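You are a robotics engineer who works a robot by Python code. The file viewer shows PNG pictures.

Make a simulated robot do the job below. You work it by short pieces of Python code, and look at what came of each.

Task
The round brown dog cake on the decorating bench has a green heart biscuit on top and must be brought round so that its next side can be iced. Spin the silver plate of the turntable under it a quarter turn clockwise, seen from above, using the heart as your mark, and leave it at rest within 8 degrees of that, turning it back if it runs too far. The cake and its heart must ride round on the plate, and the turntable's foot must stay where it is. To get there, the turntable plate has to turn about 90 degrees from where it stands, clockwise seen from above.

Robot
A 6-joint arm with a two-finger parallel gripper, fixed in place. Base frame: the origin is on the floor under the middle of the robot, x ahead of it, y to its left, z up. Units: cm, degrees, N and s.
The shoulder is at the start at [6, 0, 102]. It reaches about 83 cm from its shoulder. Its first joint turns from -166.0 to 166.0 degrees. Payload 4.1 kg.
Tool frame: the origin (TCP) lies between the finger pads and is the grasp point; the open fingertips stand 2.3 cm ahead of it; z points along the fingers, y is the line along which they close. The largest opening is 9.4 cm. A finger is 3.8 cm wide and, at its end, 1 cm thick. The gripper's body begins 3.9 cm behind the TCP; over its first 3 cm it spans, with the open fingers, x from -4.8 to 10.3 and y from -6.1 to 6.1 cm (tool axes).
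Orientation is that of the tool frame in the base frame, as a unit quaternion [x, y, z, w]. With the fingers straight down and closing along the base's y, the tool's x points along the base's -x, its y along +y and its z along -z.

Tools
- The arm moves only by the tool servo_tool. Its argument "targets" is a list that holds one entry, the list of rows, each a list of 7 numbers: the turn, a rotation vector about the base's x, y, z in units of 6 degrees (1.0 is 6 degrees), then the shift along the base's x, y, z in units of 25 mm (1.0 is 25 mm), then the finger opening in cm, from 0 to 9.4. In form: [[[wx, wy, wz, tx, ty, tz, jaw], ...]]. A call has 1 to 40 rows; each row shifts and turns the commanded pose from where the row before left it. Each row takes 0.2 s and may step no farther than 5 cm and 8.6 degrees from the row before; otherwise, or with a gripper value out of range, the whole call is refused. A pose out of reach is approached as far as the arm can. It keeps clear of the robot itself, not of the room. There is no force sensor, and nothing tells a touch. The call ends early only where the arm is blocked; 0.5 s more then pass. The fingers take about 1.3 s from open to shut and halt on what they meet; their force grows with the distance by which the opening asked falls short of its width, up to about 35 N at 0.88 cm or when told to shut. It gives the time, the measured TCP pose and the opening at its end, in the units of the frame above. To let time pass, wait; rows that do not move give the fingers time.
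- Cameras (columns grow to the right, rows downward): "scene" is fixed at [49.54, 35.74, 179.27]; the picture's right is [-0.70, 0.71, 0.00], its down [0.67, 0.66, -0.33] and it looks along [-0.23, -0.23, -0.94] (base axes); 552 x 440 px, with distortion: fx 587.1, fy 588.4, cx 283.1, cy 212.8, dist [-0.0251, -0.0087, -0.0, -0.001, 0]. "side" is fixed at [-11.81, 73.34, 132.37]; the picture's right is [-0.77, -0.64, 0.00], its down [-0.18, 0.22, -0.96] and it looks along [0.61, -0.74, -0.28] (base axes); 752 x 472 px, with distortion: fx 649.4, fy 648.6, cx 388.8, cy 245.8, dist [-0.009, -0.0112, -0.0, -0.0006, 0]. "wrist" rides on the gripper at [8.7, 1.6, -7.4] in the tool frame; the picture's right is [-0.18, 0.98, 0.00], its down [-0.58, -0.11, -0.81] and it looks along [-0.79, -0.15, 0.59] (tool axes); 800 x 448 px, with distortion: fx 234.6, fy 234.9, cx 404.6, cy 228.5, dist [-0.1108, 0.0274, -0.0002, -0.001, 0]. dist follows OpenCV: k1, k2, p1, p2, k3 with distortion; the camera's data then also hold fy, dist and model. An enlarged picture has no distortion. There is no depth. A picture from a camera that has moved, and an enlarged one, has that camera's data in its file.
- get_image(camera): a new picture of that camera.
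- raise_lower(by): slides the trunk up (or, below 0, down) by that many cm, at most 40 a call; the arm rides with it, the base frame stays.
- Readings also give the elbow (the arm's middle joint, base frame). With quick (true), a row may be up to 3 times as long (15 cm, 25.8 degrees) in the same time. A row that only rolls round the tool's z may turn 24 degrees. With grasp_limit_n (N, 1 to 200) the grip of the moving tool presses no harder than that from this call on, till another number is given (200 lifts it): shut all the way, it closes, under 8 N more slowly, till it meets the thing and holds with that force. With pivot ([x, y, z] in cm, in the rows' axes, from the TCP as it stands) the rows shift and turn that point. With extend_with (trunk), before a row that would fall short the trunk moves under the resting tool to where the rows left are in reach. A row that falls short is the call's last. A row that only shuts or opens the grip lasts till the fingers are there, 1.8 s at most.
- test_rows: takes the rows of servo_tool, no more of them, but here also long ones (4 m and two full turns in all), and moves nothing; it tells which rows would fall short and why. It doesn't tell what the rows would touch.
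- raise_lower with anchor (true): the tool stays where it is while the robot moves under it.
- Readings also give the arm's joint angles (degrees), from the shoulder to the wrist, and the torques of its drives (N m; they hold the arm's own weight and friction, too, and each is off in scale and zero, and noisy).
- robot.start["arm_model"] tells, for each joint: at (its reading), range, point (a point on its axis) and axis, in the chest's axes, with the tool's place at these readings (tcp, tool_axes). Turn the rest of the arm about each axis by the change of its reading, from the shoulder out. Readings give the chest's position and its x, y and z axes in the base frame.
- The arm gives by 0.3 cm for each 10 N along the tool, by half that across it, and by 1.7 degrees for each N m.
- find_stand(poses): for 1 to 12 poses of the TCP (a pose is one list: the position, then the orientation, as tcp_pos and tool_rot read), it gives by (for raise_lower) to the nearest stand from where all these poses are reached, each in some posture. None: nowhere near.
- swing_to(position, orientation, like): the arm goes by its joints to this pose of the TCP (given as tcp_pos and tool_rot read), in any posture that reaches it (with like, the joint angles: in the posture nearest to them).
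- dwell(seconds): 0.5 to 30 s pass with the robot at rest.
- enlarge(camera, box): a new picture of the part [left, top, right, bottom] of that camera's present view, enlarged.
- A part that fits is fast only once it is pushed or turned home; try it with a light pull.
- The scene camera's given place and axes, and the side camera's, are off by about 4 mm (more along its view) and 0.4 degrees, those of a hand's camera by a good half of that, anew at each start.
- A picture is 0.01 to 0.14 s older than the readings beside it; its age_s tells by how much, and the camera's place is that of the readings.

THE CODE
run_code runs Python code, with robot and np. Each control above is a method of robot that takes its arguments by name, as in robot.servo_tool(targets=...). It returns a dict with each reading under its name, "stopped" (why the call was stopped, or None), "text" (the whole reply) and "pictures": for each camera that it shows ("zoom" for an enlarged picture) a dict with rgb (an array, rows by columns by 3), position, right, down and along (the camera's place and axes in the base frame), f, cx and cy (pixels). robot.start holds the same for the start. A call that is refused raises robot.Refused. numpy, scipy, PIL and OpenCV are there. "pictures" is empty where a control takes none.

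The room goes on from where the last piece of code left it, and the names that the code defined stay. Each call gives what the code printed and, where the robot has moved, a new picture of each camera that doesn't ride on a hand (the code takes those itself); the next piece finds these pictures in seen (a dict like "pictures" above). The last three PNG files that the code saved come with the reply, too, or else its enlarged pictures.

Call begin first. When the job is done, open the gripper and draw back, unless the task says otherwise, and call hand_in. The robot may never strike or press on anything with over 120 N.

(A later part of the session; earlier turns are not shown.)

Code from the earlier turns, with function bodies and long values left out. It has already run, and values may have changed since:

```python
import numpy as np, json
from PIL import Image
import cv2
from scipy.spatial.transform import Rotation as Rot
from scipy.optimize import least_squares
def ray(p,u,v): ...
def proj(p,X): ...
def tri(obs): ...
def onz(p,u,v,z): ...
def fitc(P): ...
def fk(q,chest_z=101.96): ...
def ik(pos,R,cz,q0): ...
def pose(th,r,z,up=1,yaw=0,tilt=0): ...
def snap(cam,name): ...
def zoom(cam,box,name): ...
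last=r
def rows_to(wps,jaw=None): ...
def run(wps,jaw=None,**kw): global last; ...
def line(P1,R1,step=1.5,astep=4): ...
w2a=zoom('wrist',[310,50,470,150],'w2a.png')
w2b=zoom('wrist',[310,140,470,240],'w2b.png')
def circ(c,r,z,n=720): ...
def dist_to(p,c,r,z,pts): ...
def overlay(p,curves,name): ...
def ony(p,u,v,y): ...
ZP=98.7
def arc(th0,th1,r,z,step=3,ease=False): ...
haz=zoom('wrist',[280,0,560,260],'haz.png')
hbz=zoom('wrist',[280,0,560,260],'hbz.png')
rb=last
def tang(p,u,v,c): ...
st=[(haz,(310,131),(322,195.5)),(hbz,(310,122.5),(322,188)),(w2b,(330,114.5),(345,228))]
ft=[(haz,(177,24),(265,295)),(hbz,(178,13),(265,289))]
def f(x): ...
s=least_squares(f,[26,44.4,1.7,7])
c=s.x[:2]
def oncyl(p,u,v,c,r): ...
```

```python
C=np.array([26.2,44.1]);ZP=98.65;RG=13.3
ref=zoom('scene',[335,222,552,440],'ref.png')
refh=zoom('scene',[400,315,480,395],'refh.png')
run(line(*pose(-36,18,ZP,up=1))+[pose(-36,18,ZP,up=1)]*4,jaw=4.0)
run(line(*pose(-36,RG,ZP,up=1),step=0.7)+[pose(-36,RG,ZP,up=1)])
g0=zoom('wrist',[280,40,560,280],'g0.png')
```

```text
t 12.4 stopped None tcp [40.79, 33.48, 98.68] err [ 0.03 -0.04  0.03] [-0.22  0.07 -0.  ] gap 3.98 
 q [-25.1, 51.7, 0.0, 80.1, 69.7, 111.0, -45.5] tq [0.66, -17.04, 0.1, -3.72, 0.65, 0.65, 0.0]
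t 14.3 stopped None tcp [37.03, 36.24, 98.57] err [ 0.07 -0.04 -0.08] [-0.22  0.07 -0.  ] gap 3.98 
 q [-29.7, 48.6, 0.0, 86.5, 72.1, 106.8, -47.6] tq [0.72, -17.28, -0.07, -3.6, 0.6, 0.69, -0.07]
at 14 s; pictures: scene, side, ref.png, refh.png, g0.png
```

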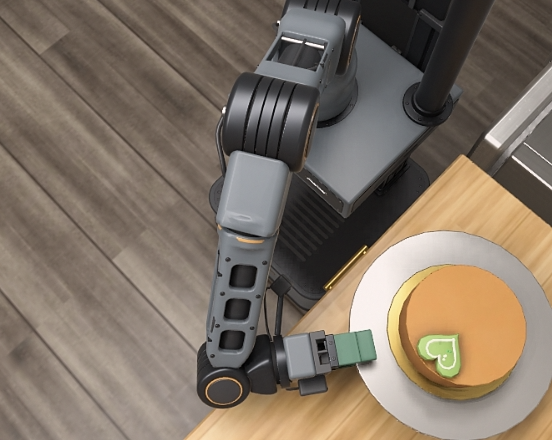

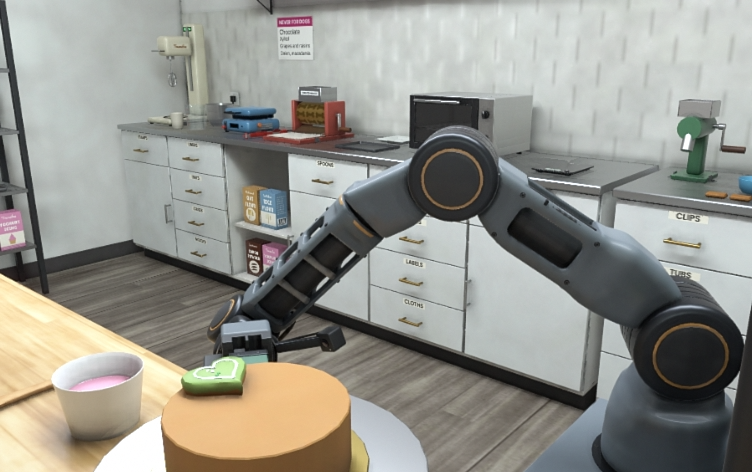

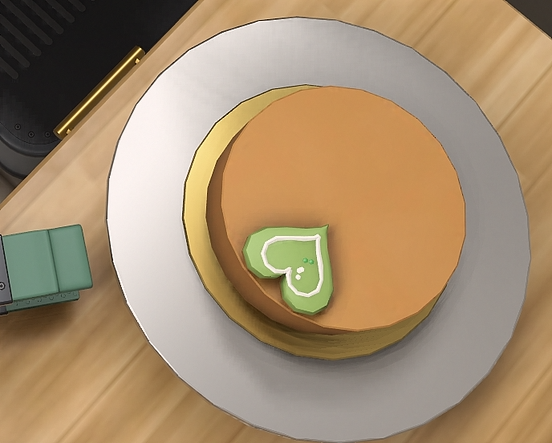

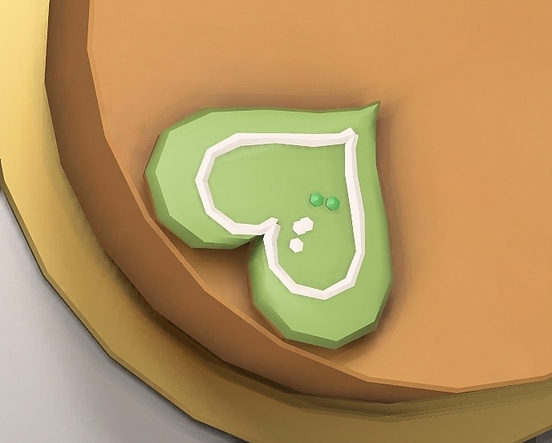

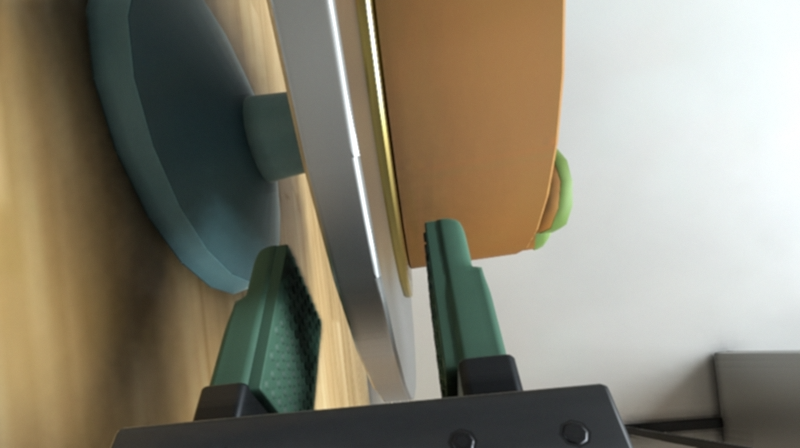

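```python
run([pose(-36,RG,ZP,up=1)]*5,jaw=1.9,grasp_limit_n=4)
g1=zoom('wrist',[360,160,460,270],'g1.png')
Rm=Rot.from_quat(last['tool_rot']).as_matrix();T=np.array(last['tcp_pos']);h=last['finger_gap']/2
cv=[(circ(C,13.8,99.2,3000),(255,0,0)),(circ(C,13.8,98.1,3000),(0,0,255))]
for sy in (h,-h):
    cv.append((np.array([T+Rm@np.array([1.9,sy,z]) for z in np.linspace(-3,2.3,300)]),(255,255,0)))
overlay(g1,cv,'g1o.png')
```

```text
t 17.5 stopped None tcp [37.04, 36.22, 98.59] err [ 0.08 -0.06 -0.06] [-0.33 -0.07  0.07] gap 1.87 
 q [-29.6, 48.6, 0.0, 86.4, 72.1, 106.9, -47.6] tq [0.87, -16.56, -0.05, -3.29, 0.65, 0.7, 0.04]
at 18 s; pictures: scene, side, g1.png, g1o.png
```

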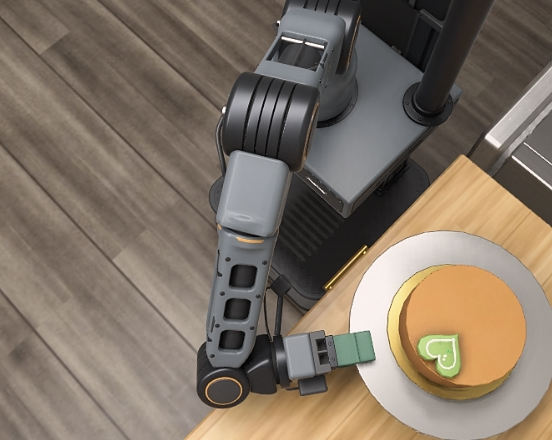

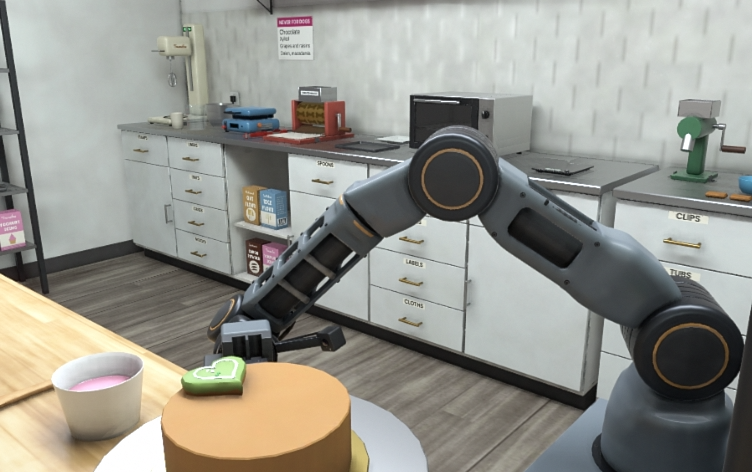

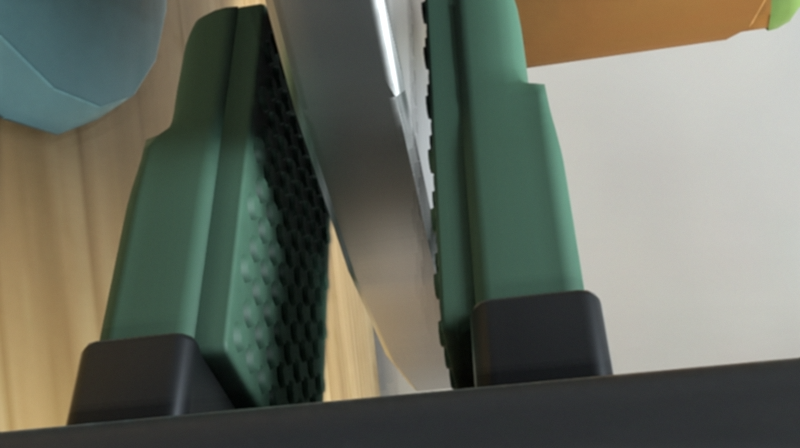

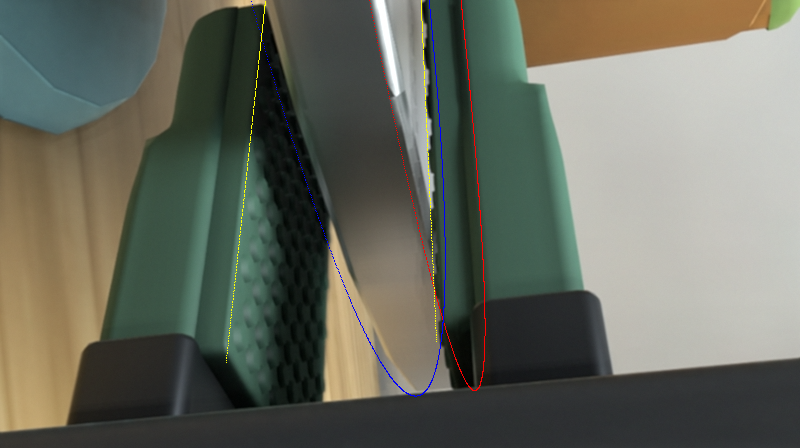

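```python
ZP=98.72
run([pose(-36,RG,ZP,up=1)]*2)
run([pose(-36,RG,ZP,up=1)]*3,jaw=0.0,grasp_limit_n=4)
g2=zoom('wrist',[280,40,560,280],'g2.png')
run(arc(-36,-46,RG,ZP,step=1,ease=True))
g3=zoom('wrist',[280,40,560,280],'g3.png')
def heart(p,z=106.8):
    im=p['rgb'].astype(int);hsv=cv2.cvtColor(p['rgb'],cv2.COLOR_RGB2HSV)
    m=((hsv[...,0]>33)&(hsv[...,0]<58)&(hsv[...,1]>60)&(hsv[...,2]>90)).astype(np.uint8)
    m=cv2.morphologyEx(m,cv2.MORPH_OPEN,np.ones((2,2),np.uint8))
    cs,_=cv2.findContours(m,cv2.RETR_EXTERNAL,cv2.CHAIN_APPROX_NONE);c=max(cs,key=cv2.contourArea)[:,0]
    W=np.array([onz(p,u,v,z)[:2] for u,v in c]).astype(np.float32);M=cv2.moments(W)
    return np.array([M['m10']/M['m00'],M['m01']/M['m00']]),M['m00']
def cake(p,z=105.4):
    return None
CS=np.array([25.45,44.2])
h0=heart(ref)
def turned(p):
    h=heart(p);a=h0[0]-CS;b=h[0]-CS
    print('heart',h[0].round(2),'area',round(h[1],1),'r',np.linalg.norm(a).round(2),np.linalg.norm(b).round(2),'turn',np.degrees(np.arctan2(a[0]*b[1]-a[1]*b[0],a@b)).round(1))
s2=zoom('scene',[335,222,552,440],'s2.png');turned(s2)
```

```text
t 18.0 stopped None tcp [37.03, 36.27, 98.65] err [ 0.07 -0.01 -0.07] [-0.33 -0.07  0.07] gap 1.87 
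 q [-29.8, 48.5, 0.0, 86.5, 72.2, 106.8, -47.5] tq [0.55, -17.02, 0.33, -3.12, 0.68, 0.62, -0.01]
t 19.8 stopped None tcp [36.98, 36.07, 98.85] err [ 0.02 -0.21  0.13] [ 0.  0. -0.] gap 1.2 
 q [-29.7, 48.4, 0.0, 86.5, 72.3, 107.0, -47.6] tq [0.43, -15.5, -0.17, -3.0, 0.38, 0.29, 0.07]
t 22.0 stopped None tcp [35.55, 34.42, 98.83] err [ 0.11 -0.11  0.11] [ 0.   -0.   -0.16] gap 1.2 
 q [-27.4, 41.4, 0.0, 100.4, 77.1, 100.0, -52.9] tq [0.53, -13.23, 0.17, -2.45, 0.28, 0.41, -0.03]
heart [30.99 43.39] area 8.2 r 5.59 5.6 turn -9.1
at 22 s; pictures: scene, side, g2.png, g3.png, s2.png
```

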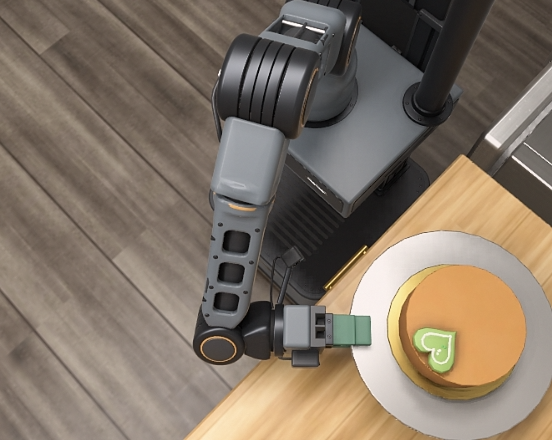

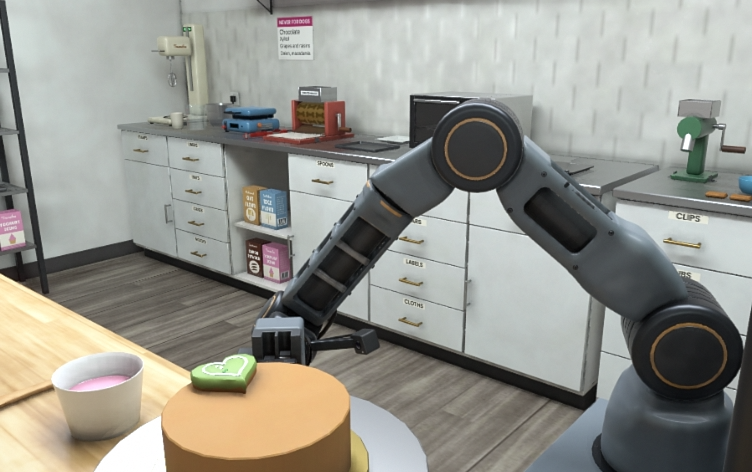

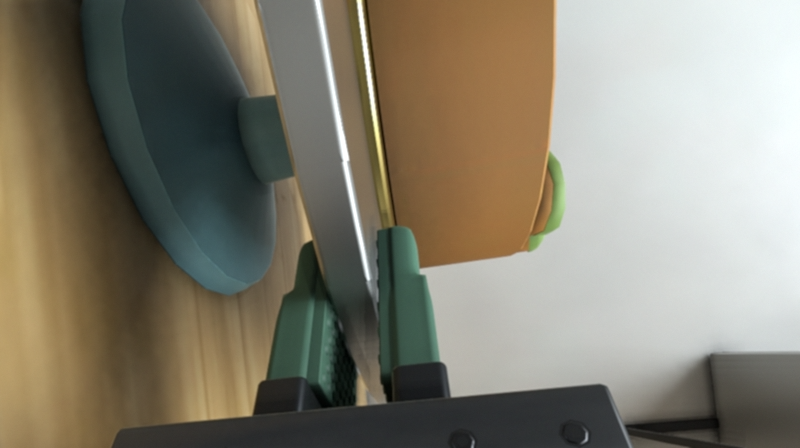

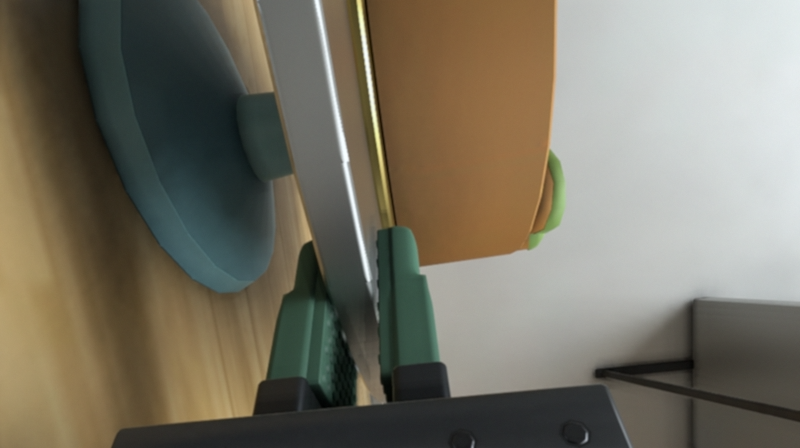

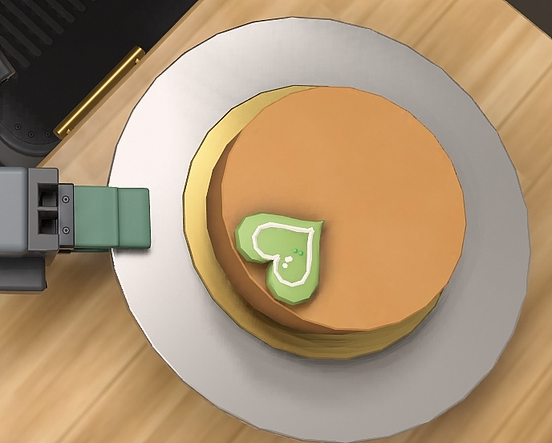

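```python
ZP=98.86
run(arc(-46,-81,RG,ZP,step=1.2,ease=True))
g4=zoom('wrist',[280,40,560,280],'g4.png')
s3=zoom('scene',[335,222,552,440],'s3.png');turned(s3)
```

```text
t 28.3 stopped None tcp [28.33, 30.82, 98.85] err [ 0.05 -0.14 -0.01] [-0.    0.    0.08] gap 1.2 
 q [-28.0, 21.3, 0.0, 140.9, 108.1, 84.2, -73.1] tq [-0.62, -10.19, -0.45, -3.04, 0.71, 1.54, 0.05]
heart [29.58 40.65] area 8.4 r 5.59 5.45 turn -41.4
at 28 s; pictures: scene, side, g4.png, s3.png
```

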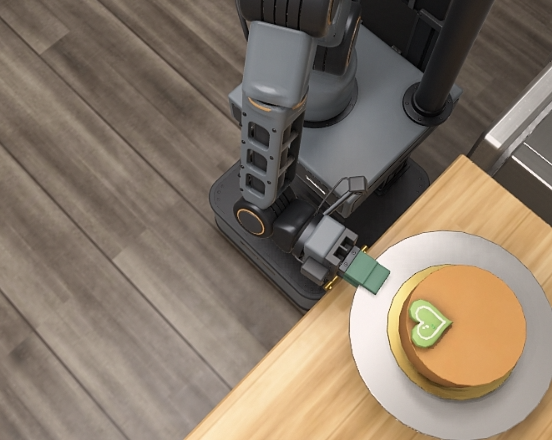

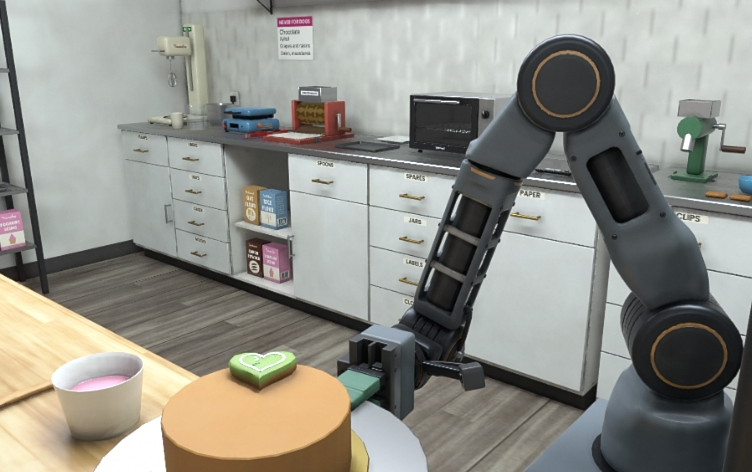

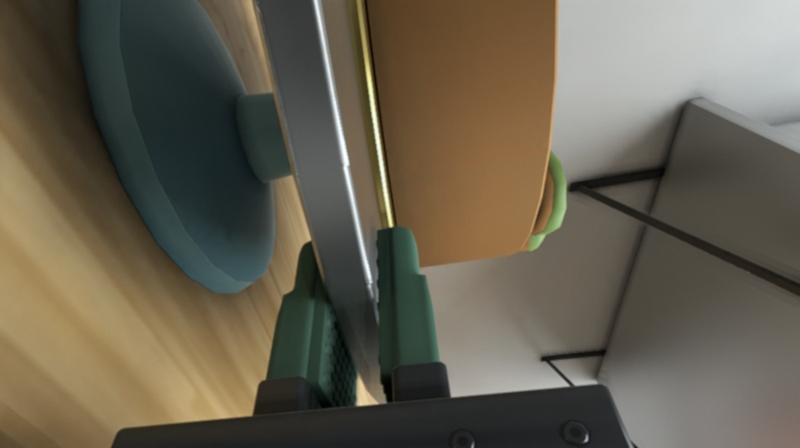

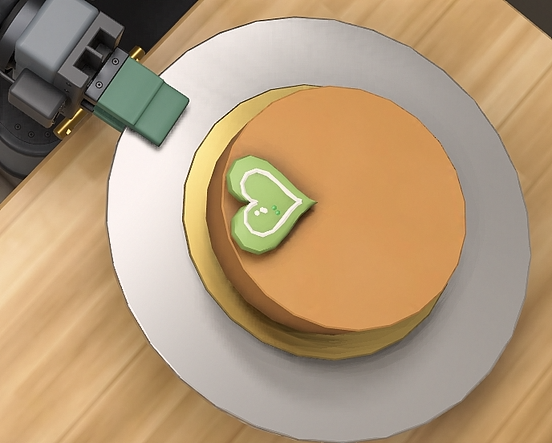

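```python
run([pose(-81,RG,ZP,up=1)]*4,jaw=4.0)
run(line(*pose(-81,18.5,ZP,up=1),step=0.9))
def rect(p,z=106.8,c=(25.8,44.1),half=10,n=600):
    g=np.linspace(-half,half,n);Xg,Yg=np.meshgrid(c[0]+g,c[1]-g)
    U=proj(p,np.c_[Xg.ravel(),Yg.ravel(),np.full(n*n,z)]).reshape(n,n,2).astype(np.float32)
    return cv2.remap(p['rgb'],U[...,0],U[...,1],cv2.INTER_CUBIC)
def feat(im):
    hsv=cv2.cvtColor(im,cv2.COLOR_RGB2HSV);f=im.astype(np.float32)
    g=((f[...,1]-f[...,0])>5).astype(np.uint8)
    cs,_=cv2.findContours(cv2.morphologyEx(g,cv2.MORPH_CLOSE,np.ones((9,9),np.uint8)),cv2.RETR_EXTERNAL,cv2.CHAIN_APPROX_NONE)
    m=np.zeros_like(g);cv2.drawContours(m,[cv2.convexHull(max(cs,key=cv2.contourArea))],-1,1,-1)
    w=((hsv[...,1]<50)&(hsv[...,2]>190)&(m>0)).astype(np.float32)
    return w
from scipy.spatial import cKDTree
def measure(p,guess):
    A=rect(ref);B=rect(p);a=np.argwhere(feat(A)>0)[:,::-1].astype(float);b=np.argwhere(feat(B)>0)[:,::-1].astype(float)
    tw=lambda u:np.c_[25.8-10+u[:,0]*20/599,44.1+10-u[:,1]*20/599]
    a=tw(a);b=tw(b);tb=cKDTree(b);best=[]
    for ang in np.arange(guess-20,guess+20,.25):
        t=np.radians(ang);R2=np.array([[np.cos(t),-np.sin(t)],[np.sin(t),np.cos(t)]])
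        tr=b.mean(0)-R2@a.mean(0)
        for _ in range(5):
            d,i=tb.query(a@R2.T+tr);tr=tr+(b[i]-(a@R2.T+tr)).mean(0)
        best.append((np.mean(d**2),ang,np.linalg.solve(np.eye(2)-R2,tr)))
    e,ang,cc=min(best,key=lambda k:k[0]);print('outline turn',ang,'rms',np.sqrt(e).round(3),'pivot',cc.round(2))
    Image.fromarray(np.hstack([A,B])).save('cmp.png')
s4=zoom('scene',[335,222,552,440],'s4.png');measure(s4,-45)
```

```text
t 29.7 stopped None tcp [28.33, 30.99, 98.93] err [0.05 0.03 0.07] [-0.    0.    0.08] gap 4.01 
 q [-28.2, 21.0, 0.0, 140.9, 108.3, 84.1, -72.9] tq [0.63, -9.14, -0.04, -2.08, 0.41, 0.99, 0.0]
t 31.4 stopped None tcp [29.02, 25.8, 98.76] err [-0.07 -0.03 -0.1 ] [-0.    0.    0.08] gap 4.01 
 q [-17.7, 20.0, 0.0, 143.6, 98.3, 87.5, -73.8] tq [0.98, -8.46, -0.06, -1.8, 0.32, 0.99, -0.01]
outline turn -44.5 rms 0.015 pivot [25.52 44.25]
at 31 s; pictures: scene, side, s4.png, cmp.png
```

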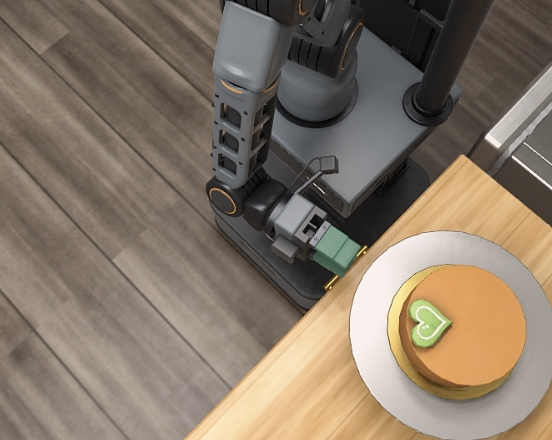

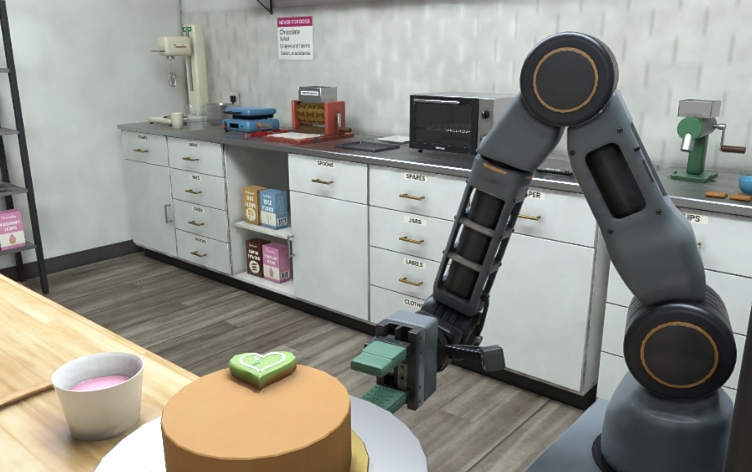

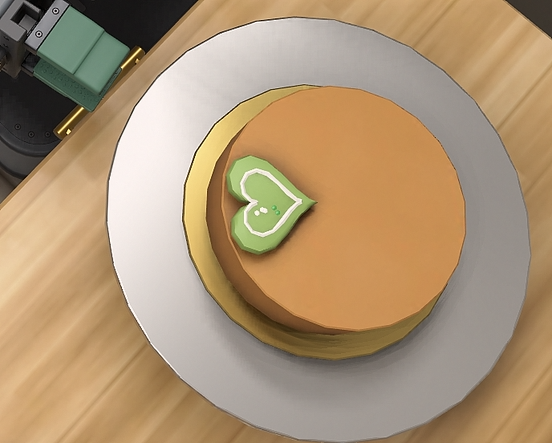

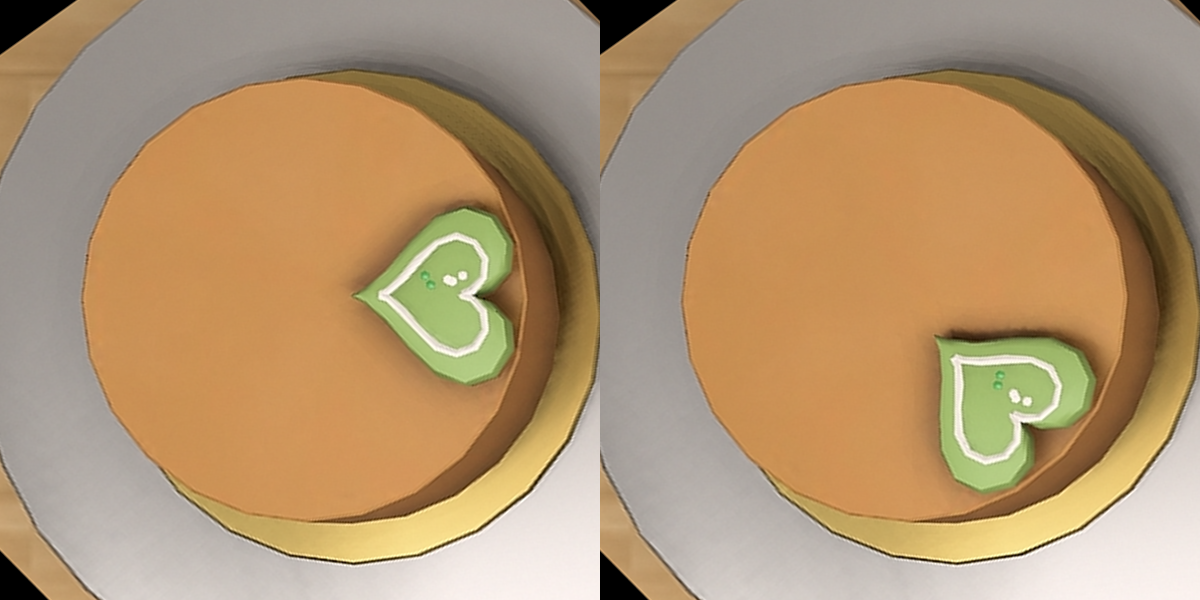

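```python
run(arc(-81,-35.5,18.5,ZP,step=2.5,ease=True))
run(line(*pose(-35.5,RG,ZP,up=1),step=0.7)+[pose(-35.5,RG,ZP,up=1)])
assert last['stopped'] is None
run([pose(-35.5,RG,ZP,up=1)]*3,jaw=1.9,grasp_limit_n=4)
run([pose(-35.5,RG,ZP,up=1)]*3,jaw=0.0,grasp_limit_n=4)
assert 1.0<last['finger_gap']<1.4
g5=zoom('wrist',[280,40,560,280],'g5.png')
run(arc(-35.5,-81.3,RG,ZP,step=1.2,ease=True))
g6=zoom('wrist',[280,40,560,280],'g6.png')
s5=zoom('scene',[335,222,552,440],'s5.png');measure(s5,-90)
```

```text
t 35.4 stopped None tcp [41.41, 33.17, 98.89] err [ 0.15 -0.19  0.03] [-0.29  0.03 -0.32] gap 4.01 
 q [-24.6, 52.2, 0.0, 78.7, 69.5, 111.8, -44.8] tq [0.52, -17.79, -0.07, -3.23, 0.74, 0.57, -0.03]
t 37.5 stopped None tcp [37.21, 36.25, 98.88] err [ 0.18 -0.13  0.02] [-0.07 -0.04  0.04] gap 4.01 
 q [-29.7, 48.7, 0.0, 85.6, 72.0, 107.4, -47.0] tq [0.61, -16.6, -0.21, -3.49, 0.64, 0.66, 0.0]
t 40.1 stopped None tcp [37.21, 36.26, 98.86] err [ 0.18 -0.12  0.  ] [-0.25 -0.04  0.12] gap 1.96 
 q [-29.8, 48.8, 0.0, 85.5, 71.9, 107.4, -46.9] tq [0.56, -16.75, 0.05, -3.32, 0.59, 0.68, -0.03]
t 43.0 stopped None tcp [37.22, 36.28, 98.76] err [ 0.19 -0.1  -0.1 ] [ 0.   -0.18  0.04] gap 1.17 
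 q [-29.7, 48.8, 0.0, 85.6, 72.0, 107.4, -47.2] tq [0.45, -20.26, -0.22, -4.11, 1.25, 1.63, 0.05]
t 51.8 stopped None tcp [28.26, 30.81, 98.86] err [ 0.05 -0.14  0.  ] [-0.16 -0.01  0.06] gap 1.21 
 q [-28.0, 20.9, 0.0, 141.2, 108.3, 83.9, -73.0] tq [-0.31, -12.16, -0.13, -3.11, 0.65, 2.17, -0.01]
outline turn -90.0 rms 0.011 pivot [25.38 44.28]
at 53 s; pictures: scene, side, g6.png, s5.png, cmp.png
```

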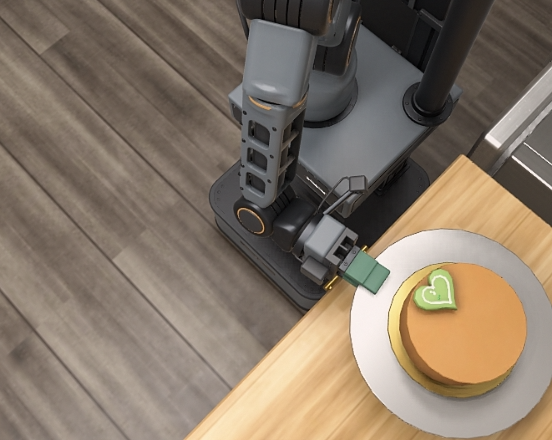

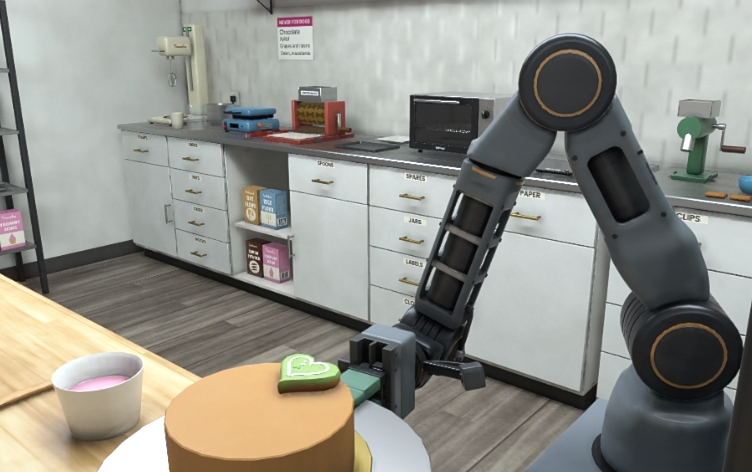

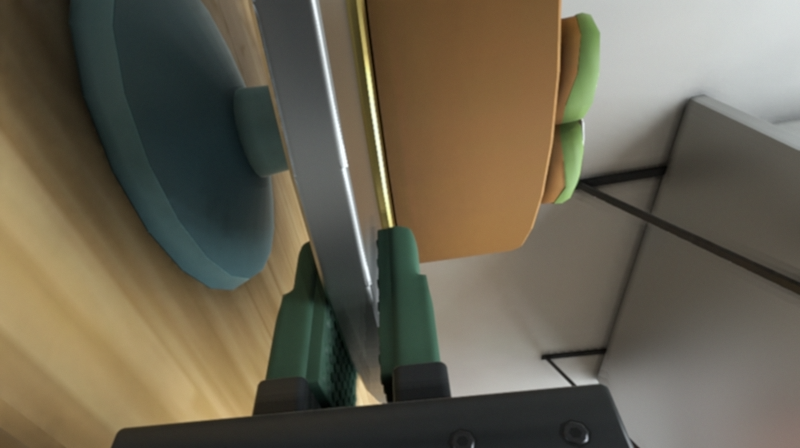

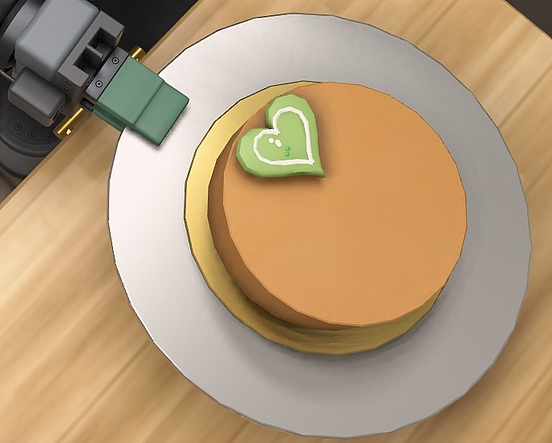

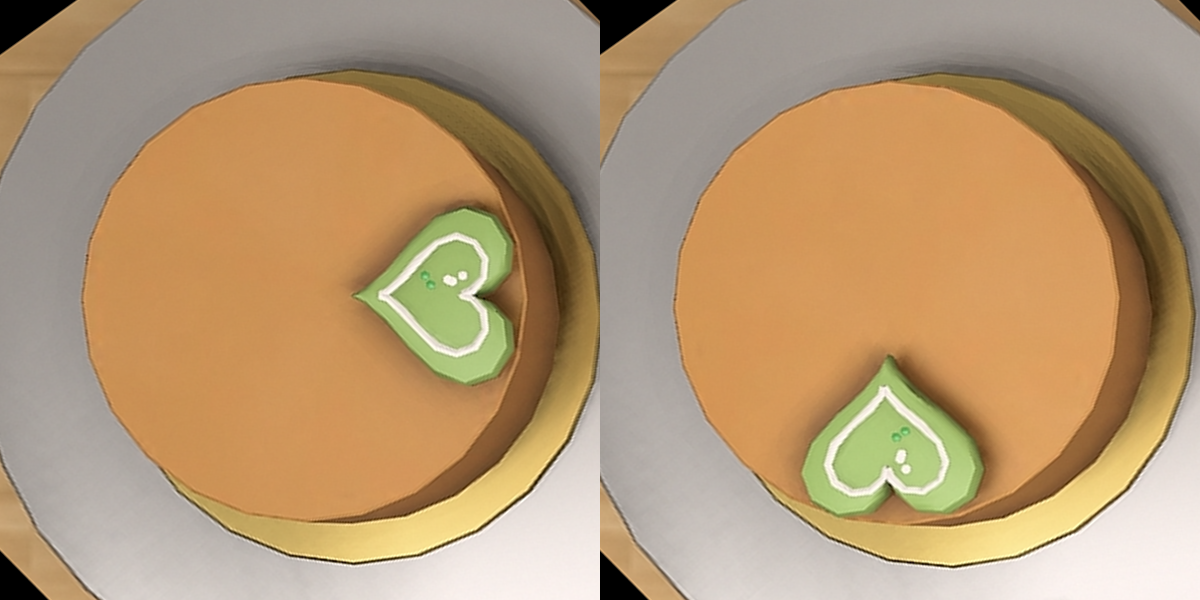

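```python
ZP=98.76
run([pose(-81.3,RG,ZP,up=1)]*3)
run([pose(-81.3,RG,ZP,up=1)]*4,jaw=4.0)
run(line(*pose(-81.3,18.5,ZP,up=1),step=0.9))
run(line(*pose(-80,18.5,98.7,up=1))*4,jaw=9.4)
hc=zoom('wrist',[280,0,560,260],'hc.png')
s6=zoom('scene',[335,222,552,440],'s6.png');measure(s6,-90)
```

```text
t 55.7 stopped None tcp [28.25, 30.81, 98.84] err [ 0.04 -0.14  0.08] [-0.16 -0.01  0.06] gap 1.2 
 q [-27.9, 21.0, 0.0, 141.1, 108.2, 84.1, -73.1] tq [0.23, -11.05, 0.09, -3.18, 0.59, 1.86, 0.01]
t 57.9 stopped None tcp [28.43, 30.84, 98.83] err [ 0.22 -0.11  0.07] [-0.16 -0.01  0.06] gap 3.99 
 q [-28.1, 21.1, 0.0, 141.1, 108.4, 84.0, -73.2] tq [0.17, -9.2, -0.06, -2.06, 0.39, 0.92, -0.06]
t 59.5 stopped None tcp [28.97, 25.77, 98.69] err [-0.03 -0.04 -0.07] [-0.16 -0.01  0.06] gap 3.99 
 q [-17.7, 20.0, 0.0, 143.7, 98.6, 87.3, -73.9] tq [0.25, -8.86, -0.01, -1.79, 0.36, 0.95, -0.02]
t 60.9 stopped None tcp [29.53, 25.83, 98.66] err [ 0.12 -0.05 -0.04] [-0.24 -0.1   0.14] gap 9.43 
 q [-17.5, 20.8, 0.0, 142.1, 97.0, 87.6, -73.1] tq [0.54, -8.87, -0.17, -1.57, 0.38, 0.96, -0.06]
outline turn -90.0 rms 0.01 pivot [25.38 44.28]
at 61 s; pictures: scene, side, hc.png, s6.png, cmp.png
```

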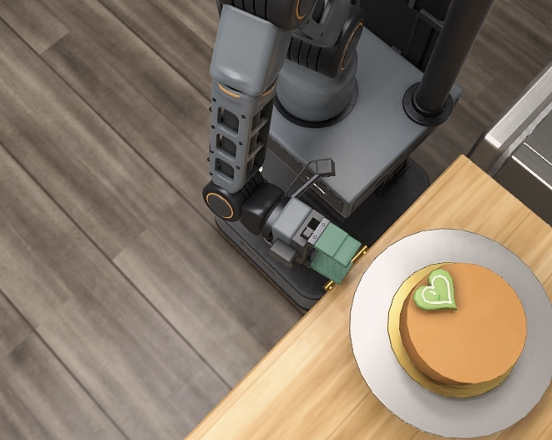

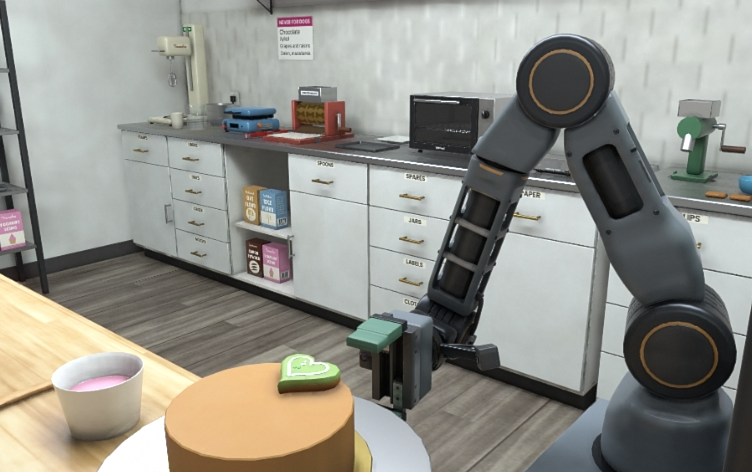

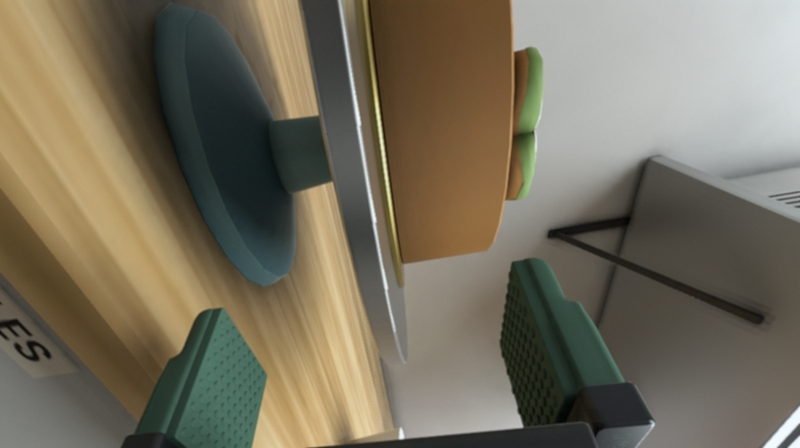

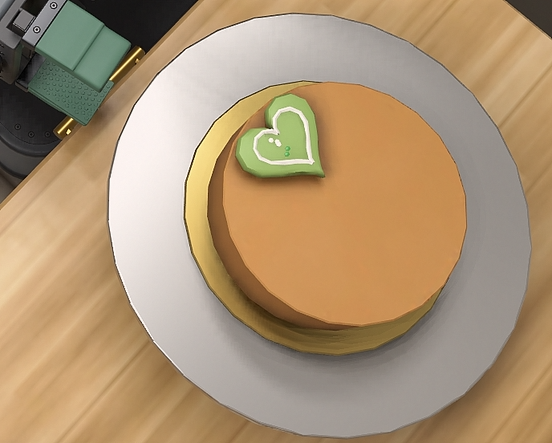

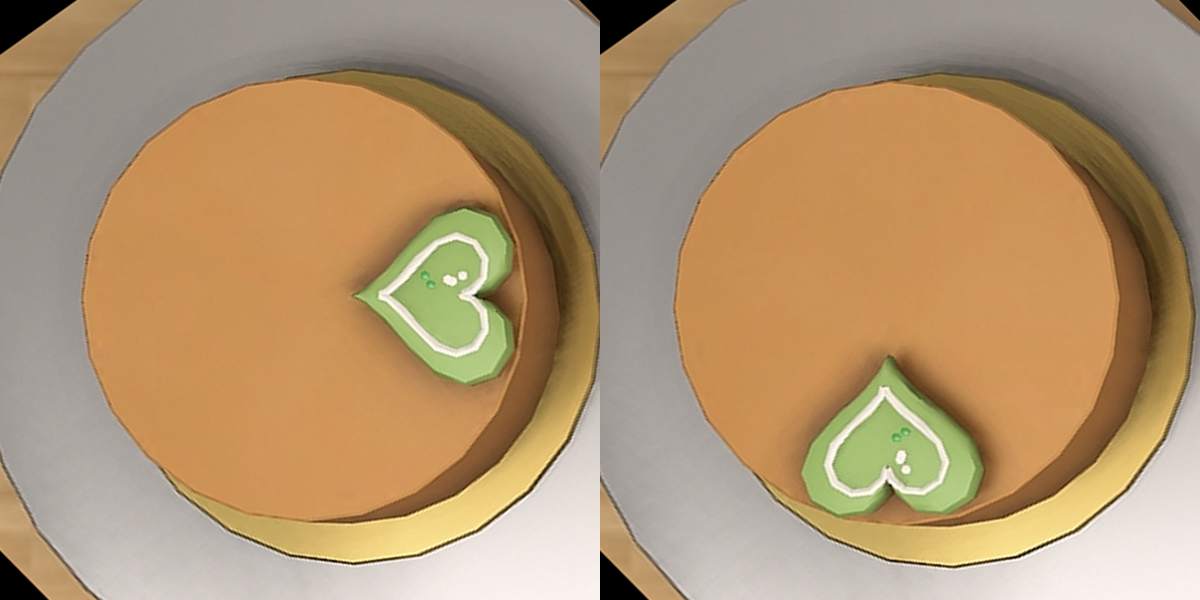

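```python
f1=zoom('wrist',[270,0,380,90],'f1.png');f2=zoom('wrist',[280,80,380,170],'f2.png')
def crop(p,box,s=3):
    im=p['rgb'][box[1]:box[3],box[0]:box[2]].astype(np.float32)
    im=np.clip((im/255)**0.7*1.5*255-30,0,255).astype(np.uint8)
    return cv2.resize(im,None,fx=s,fy=s,interpolation=cv2.INTER_CUBIC)
Image.fromarray(np.hstack([crop(p,(60,0,300,310),2.5) for p in (g4,g6)])).save('ft.png')
Image.fromarray(np.hstack([crop(p,(140,0,320,310),3) for p in (haz,hc)])).save('ft2.png')
Image.fromarray(np.hstack([crop(p,(60,0,300,310),2.5) for p in (g0,g5)])).save('ft3.png')
```

```text
at 61 s; pictures: ft.png, ft2.png, ft3.png
```

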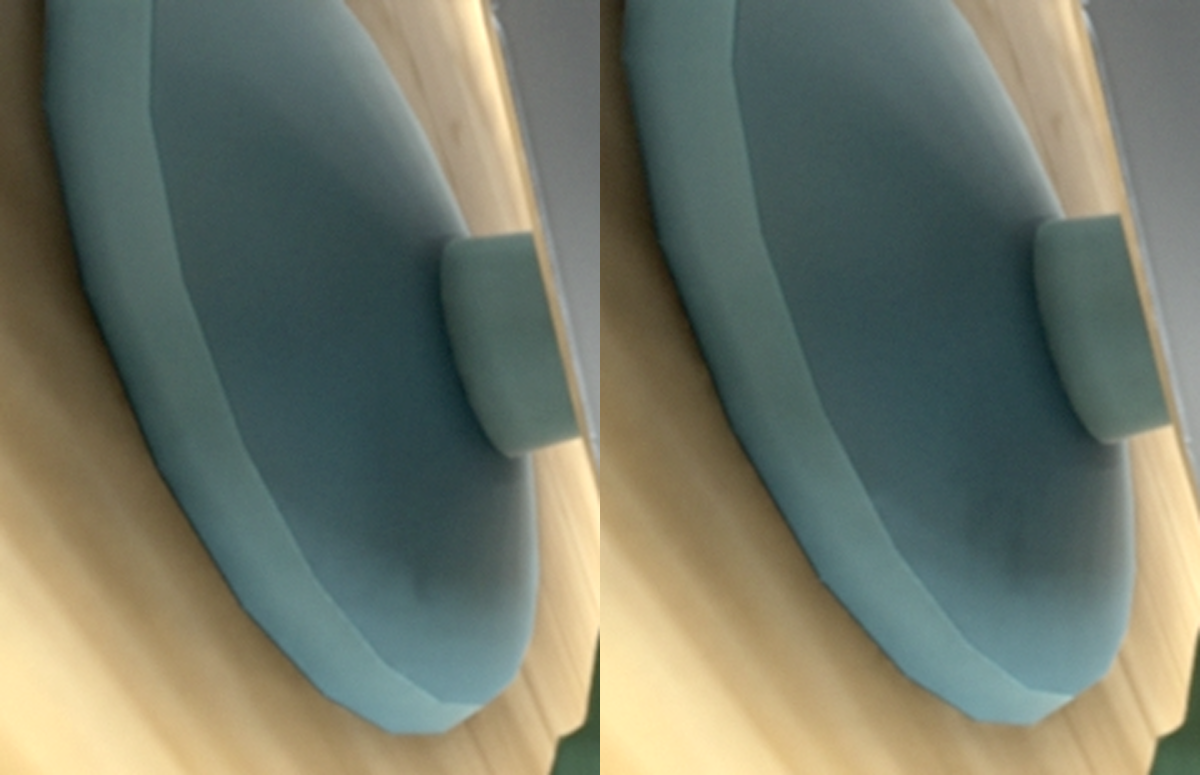

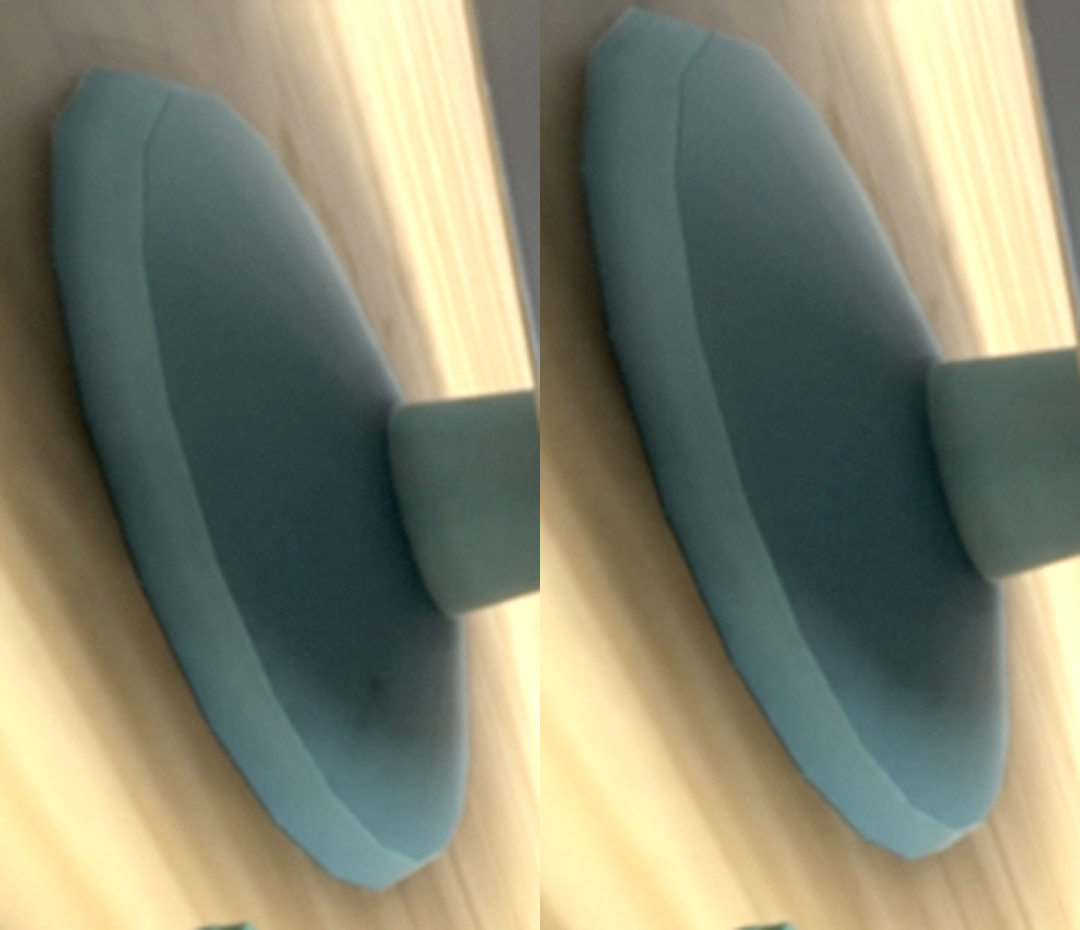

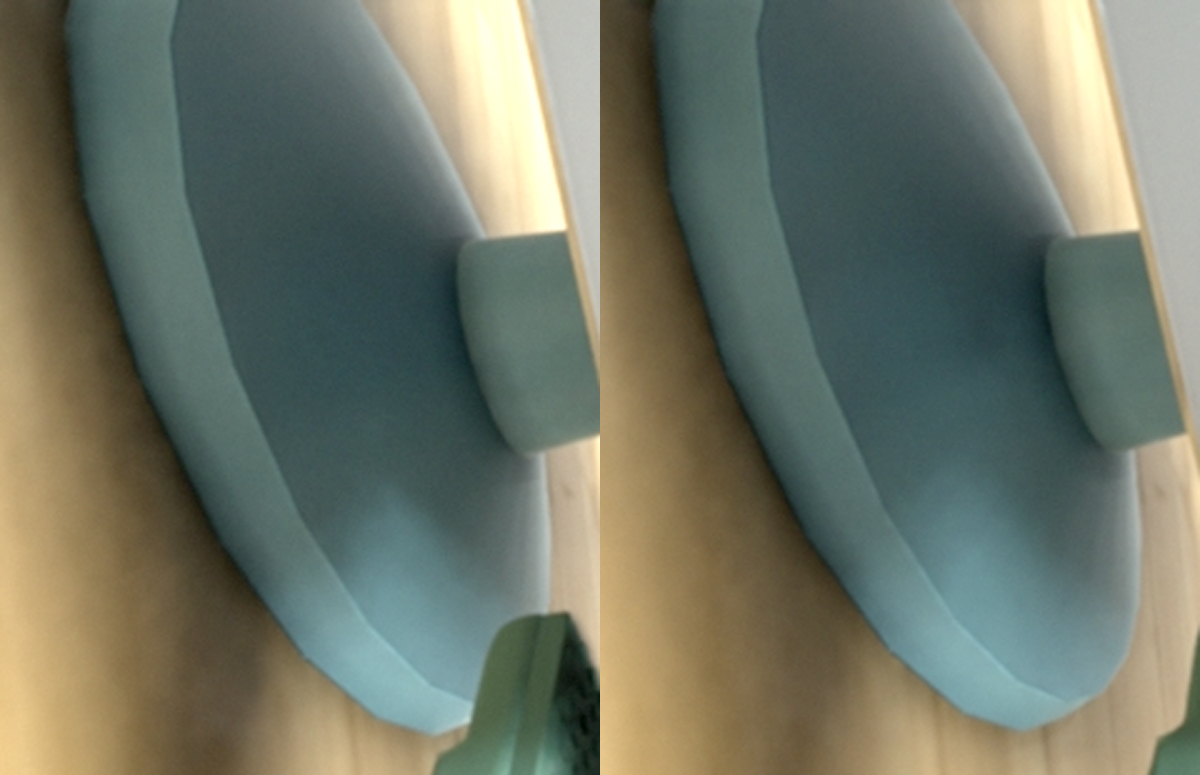

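```python
def back(q,x0): return (60+(q[0]-x0)/2.5,q[1]/2.5)
a=np.array([onz(g4,*back(q,0),90.9)[:2] for q in [(152,105),(182,275),(245,455),(315,580),(390,668)]])
b=np.array([onz(g6,*back(q,600),90.9)[:2] for q in [(733,65),(764,235),(825,415),(895,550),(968,643)]])
A=a-a.mean(0);B=b-b.mean(0)
print('foot turn',np.degrees(np.arctan2((A[:,0]*B[:,1]-A[:,1]*B[:,0]).sum(),(A*B).sum())).round(1),'edge shift',(b-a).mean(0).round(2))
run(line(*pose(-70,26,100,up=1)))
run(line(*pose(-60,31,110,up=1),step=2))
robot.dwell(seconds=4)
s7=zoom('scene',[335,222,552,440],'s7.png');measure(s7,-90)
w9=snap('wrist','w9.png')
```

```text
foot turn -2.5 edge shift [-0.41 -0.25]
t 62.5 stopped None tcp [35.04, 19.41, 100.18] err [-0.05 -0.26  0.18] [-0.12  0.23 -0.21] gap 9.43 
 q [-4.5, 25.6, 0.0, 127.6, 76.3, 96.8, -63.8] tq [0.52, -10.19, 0.01, -2.36, 0.5, 0.89, -0.01]
t 64.2 stopped None tcp [41.85, 17.1, 110.12] err [ 0.15 -0.15  0.12] [-0.18  0.04 -0.08] gap 9.43 
 q [-2.2, 24.9, 0.0, 104.6, 71.4, 110.8, -42.9] tq [0.65, -12.03, -0.22, -3.33, 0.73, 0.59, 0.03]
outline turn -90.0 rms 0.012 pivot [25.37 44.27]
at 68 s; pictures: scene, side, s7.png, cmp.png, w9.png
```

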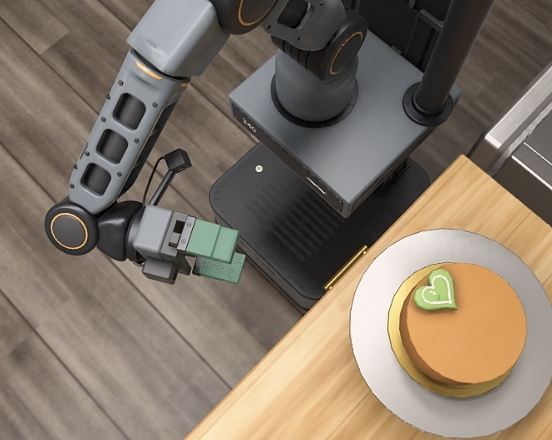

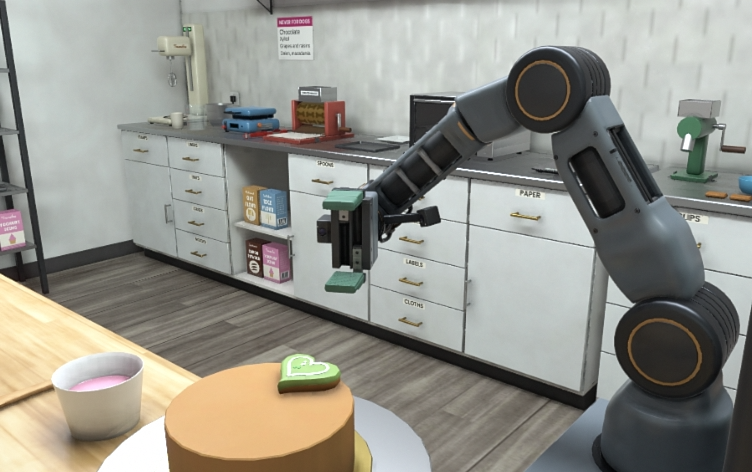

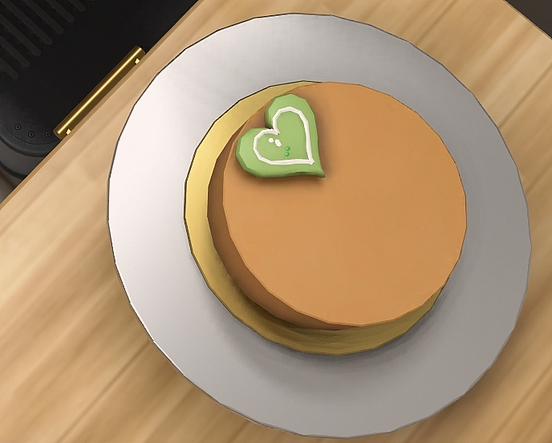

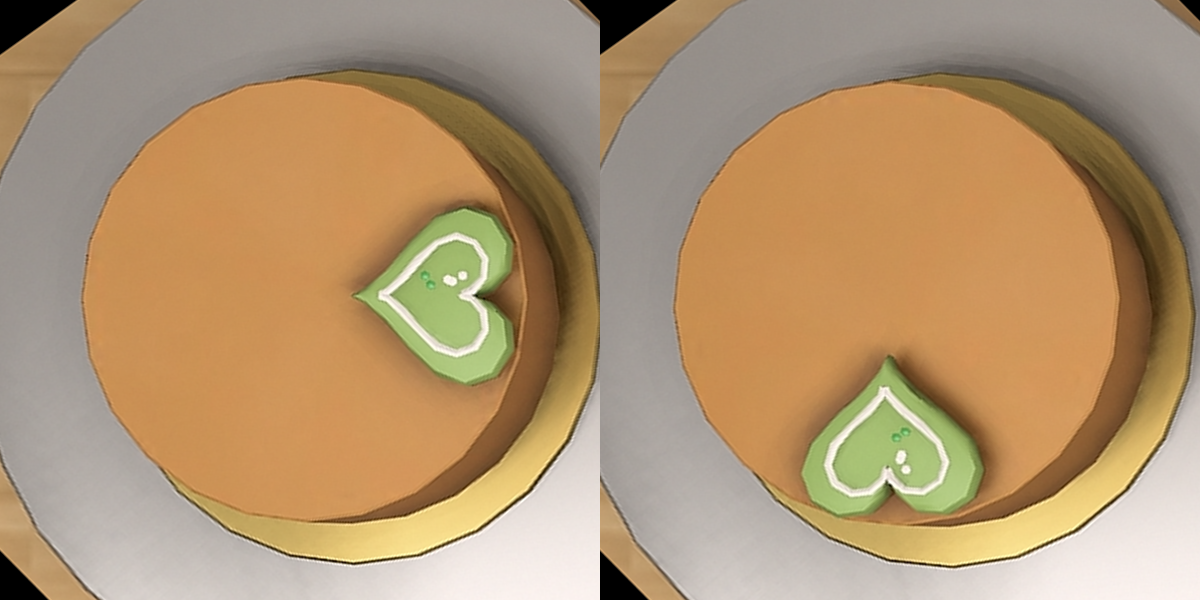

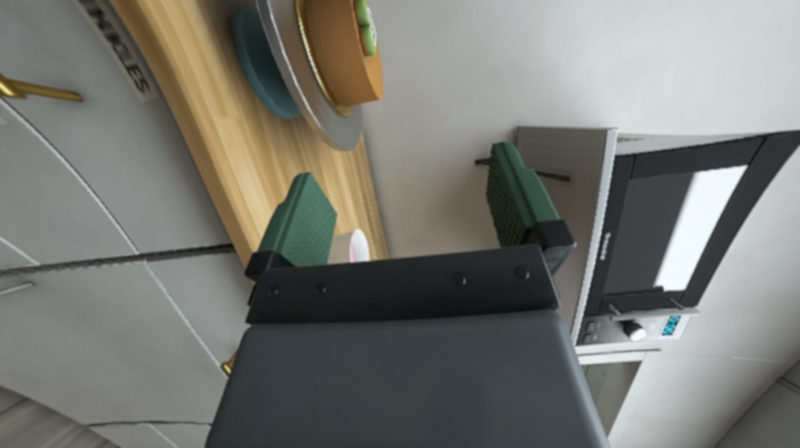

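Request:
hand_in()

```text
Handed in.
```

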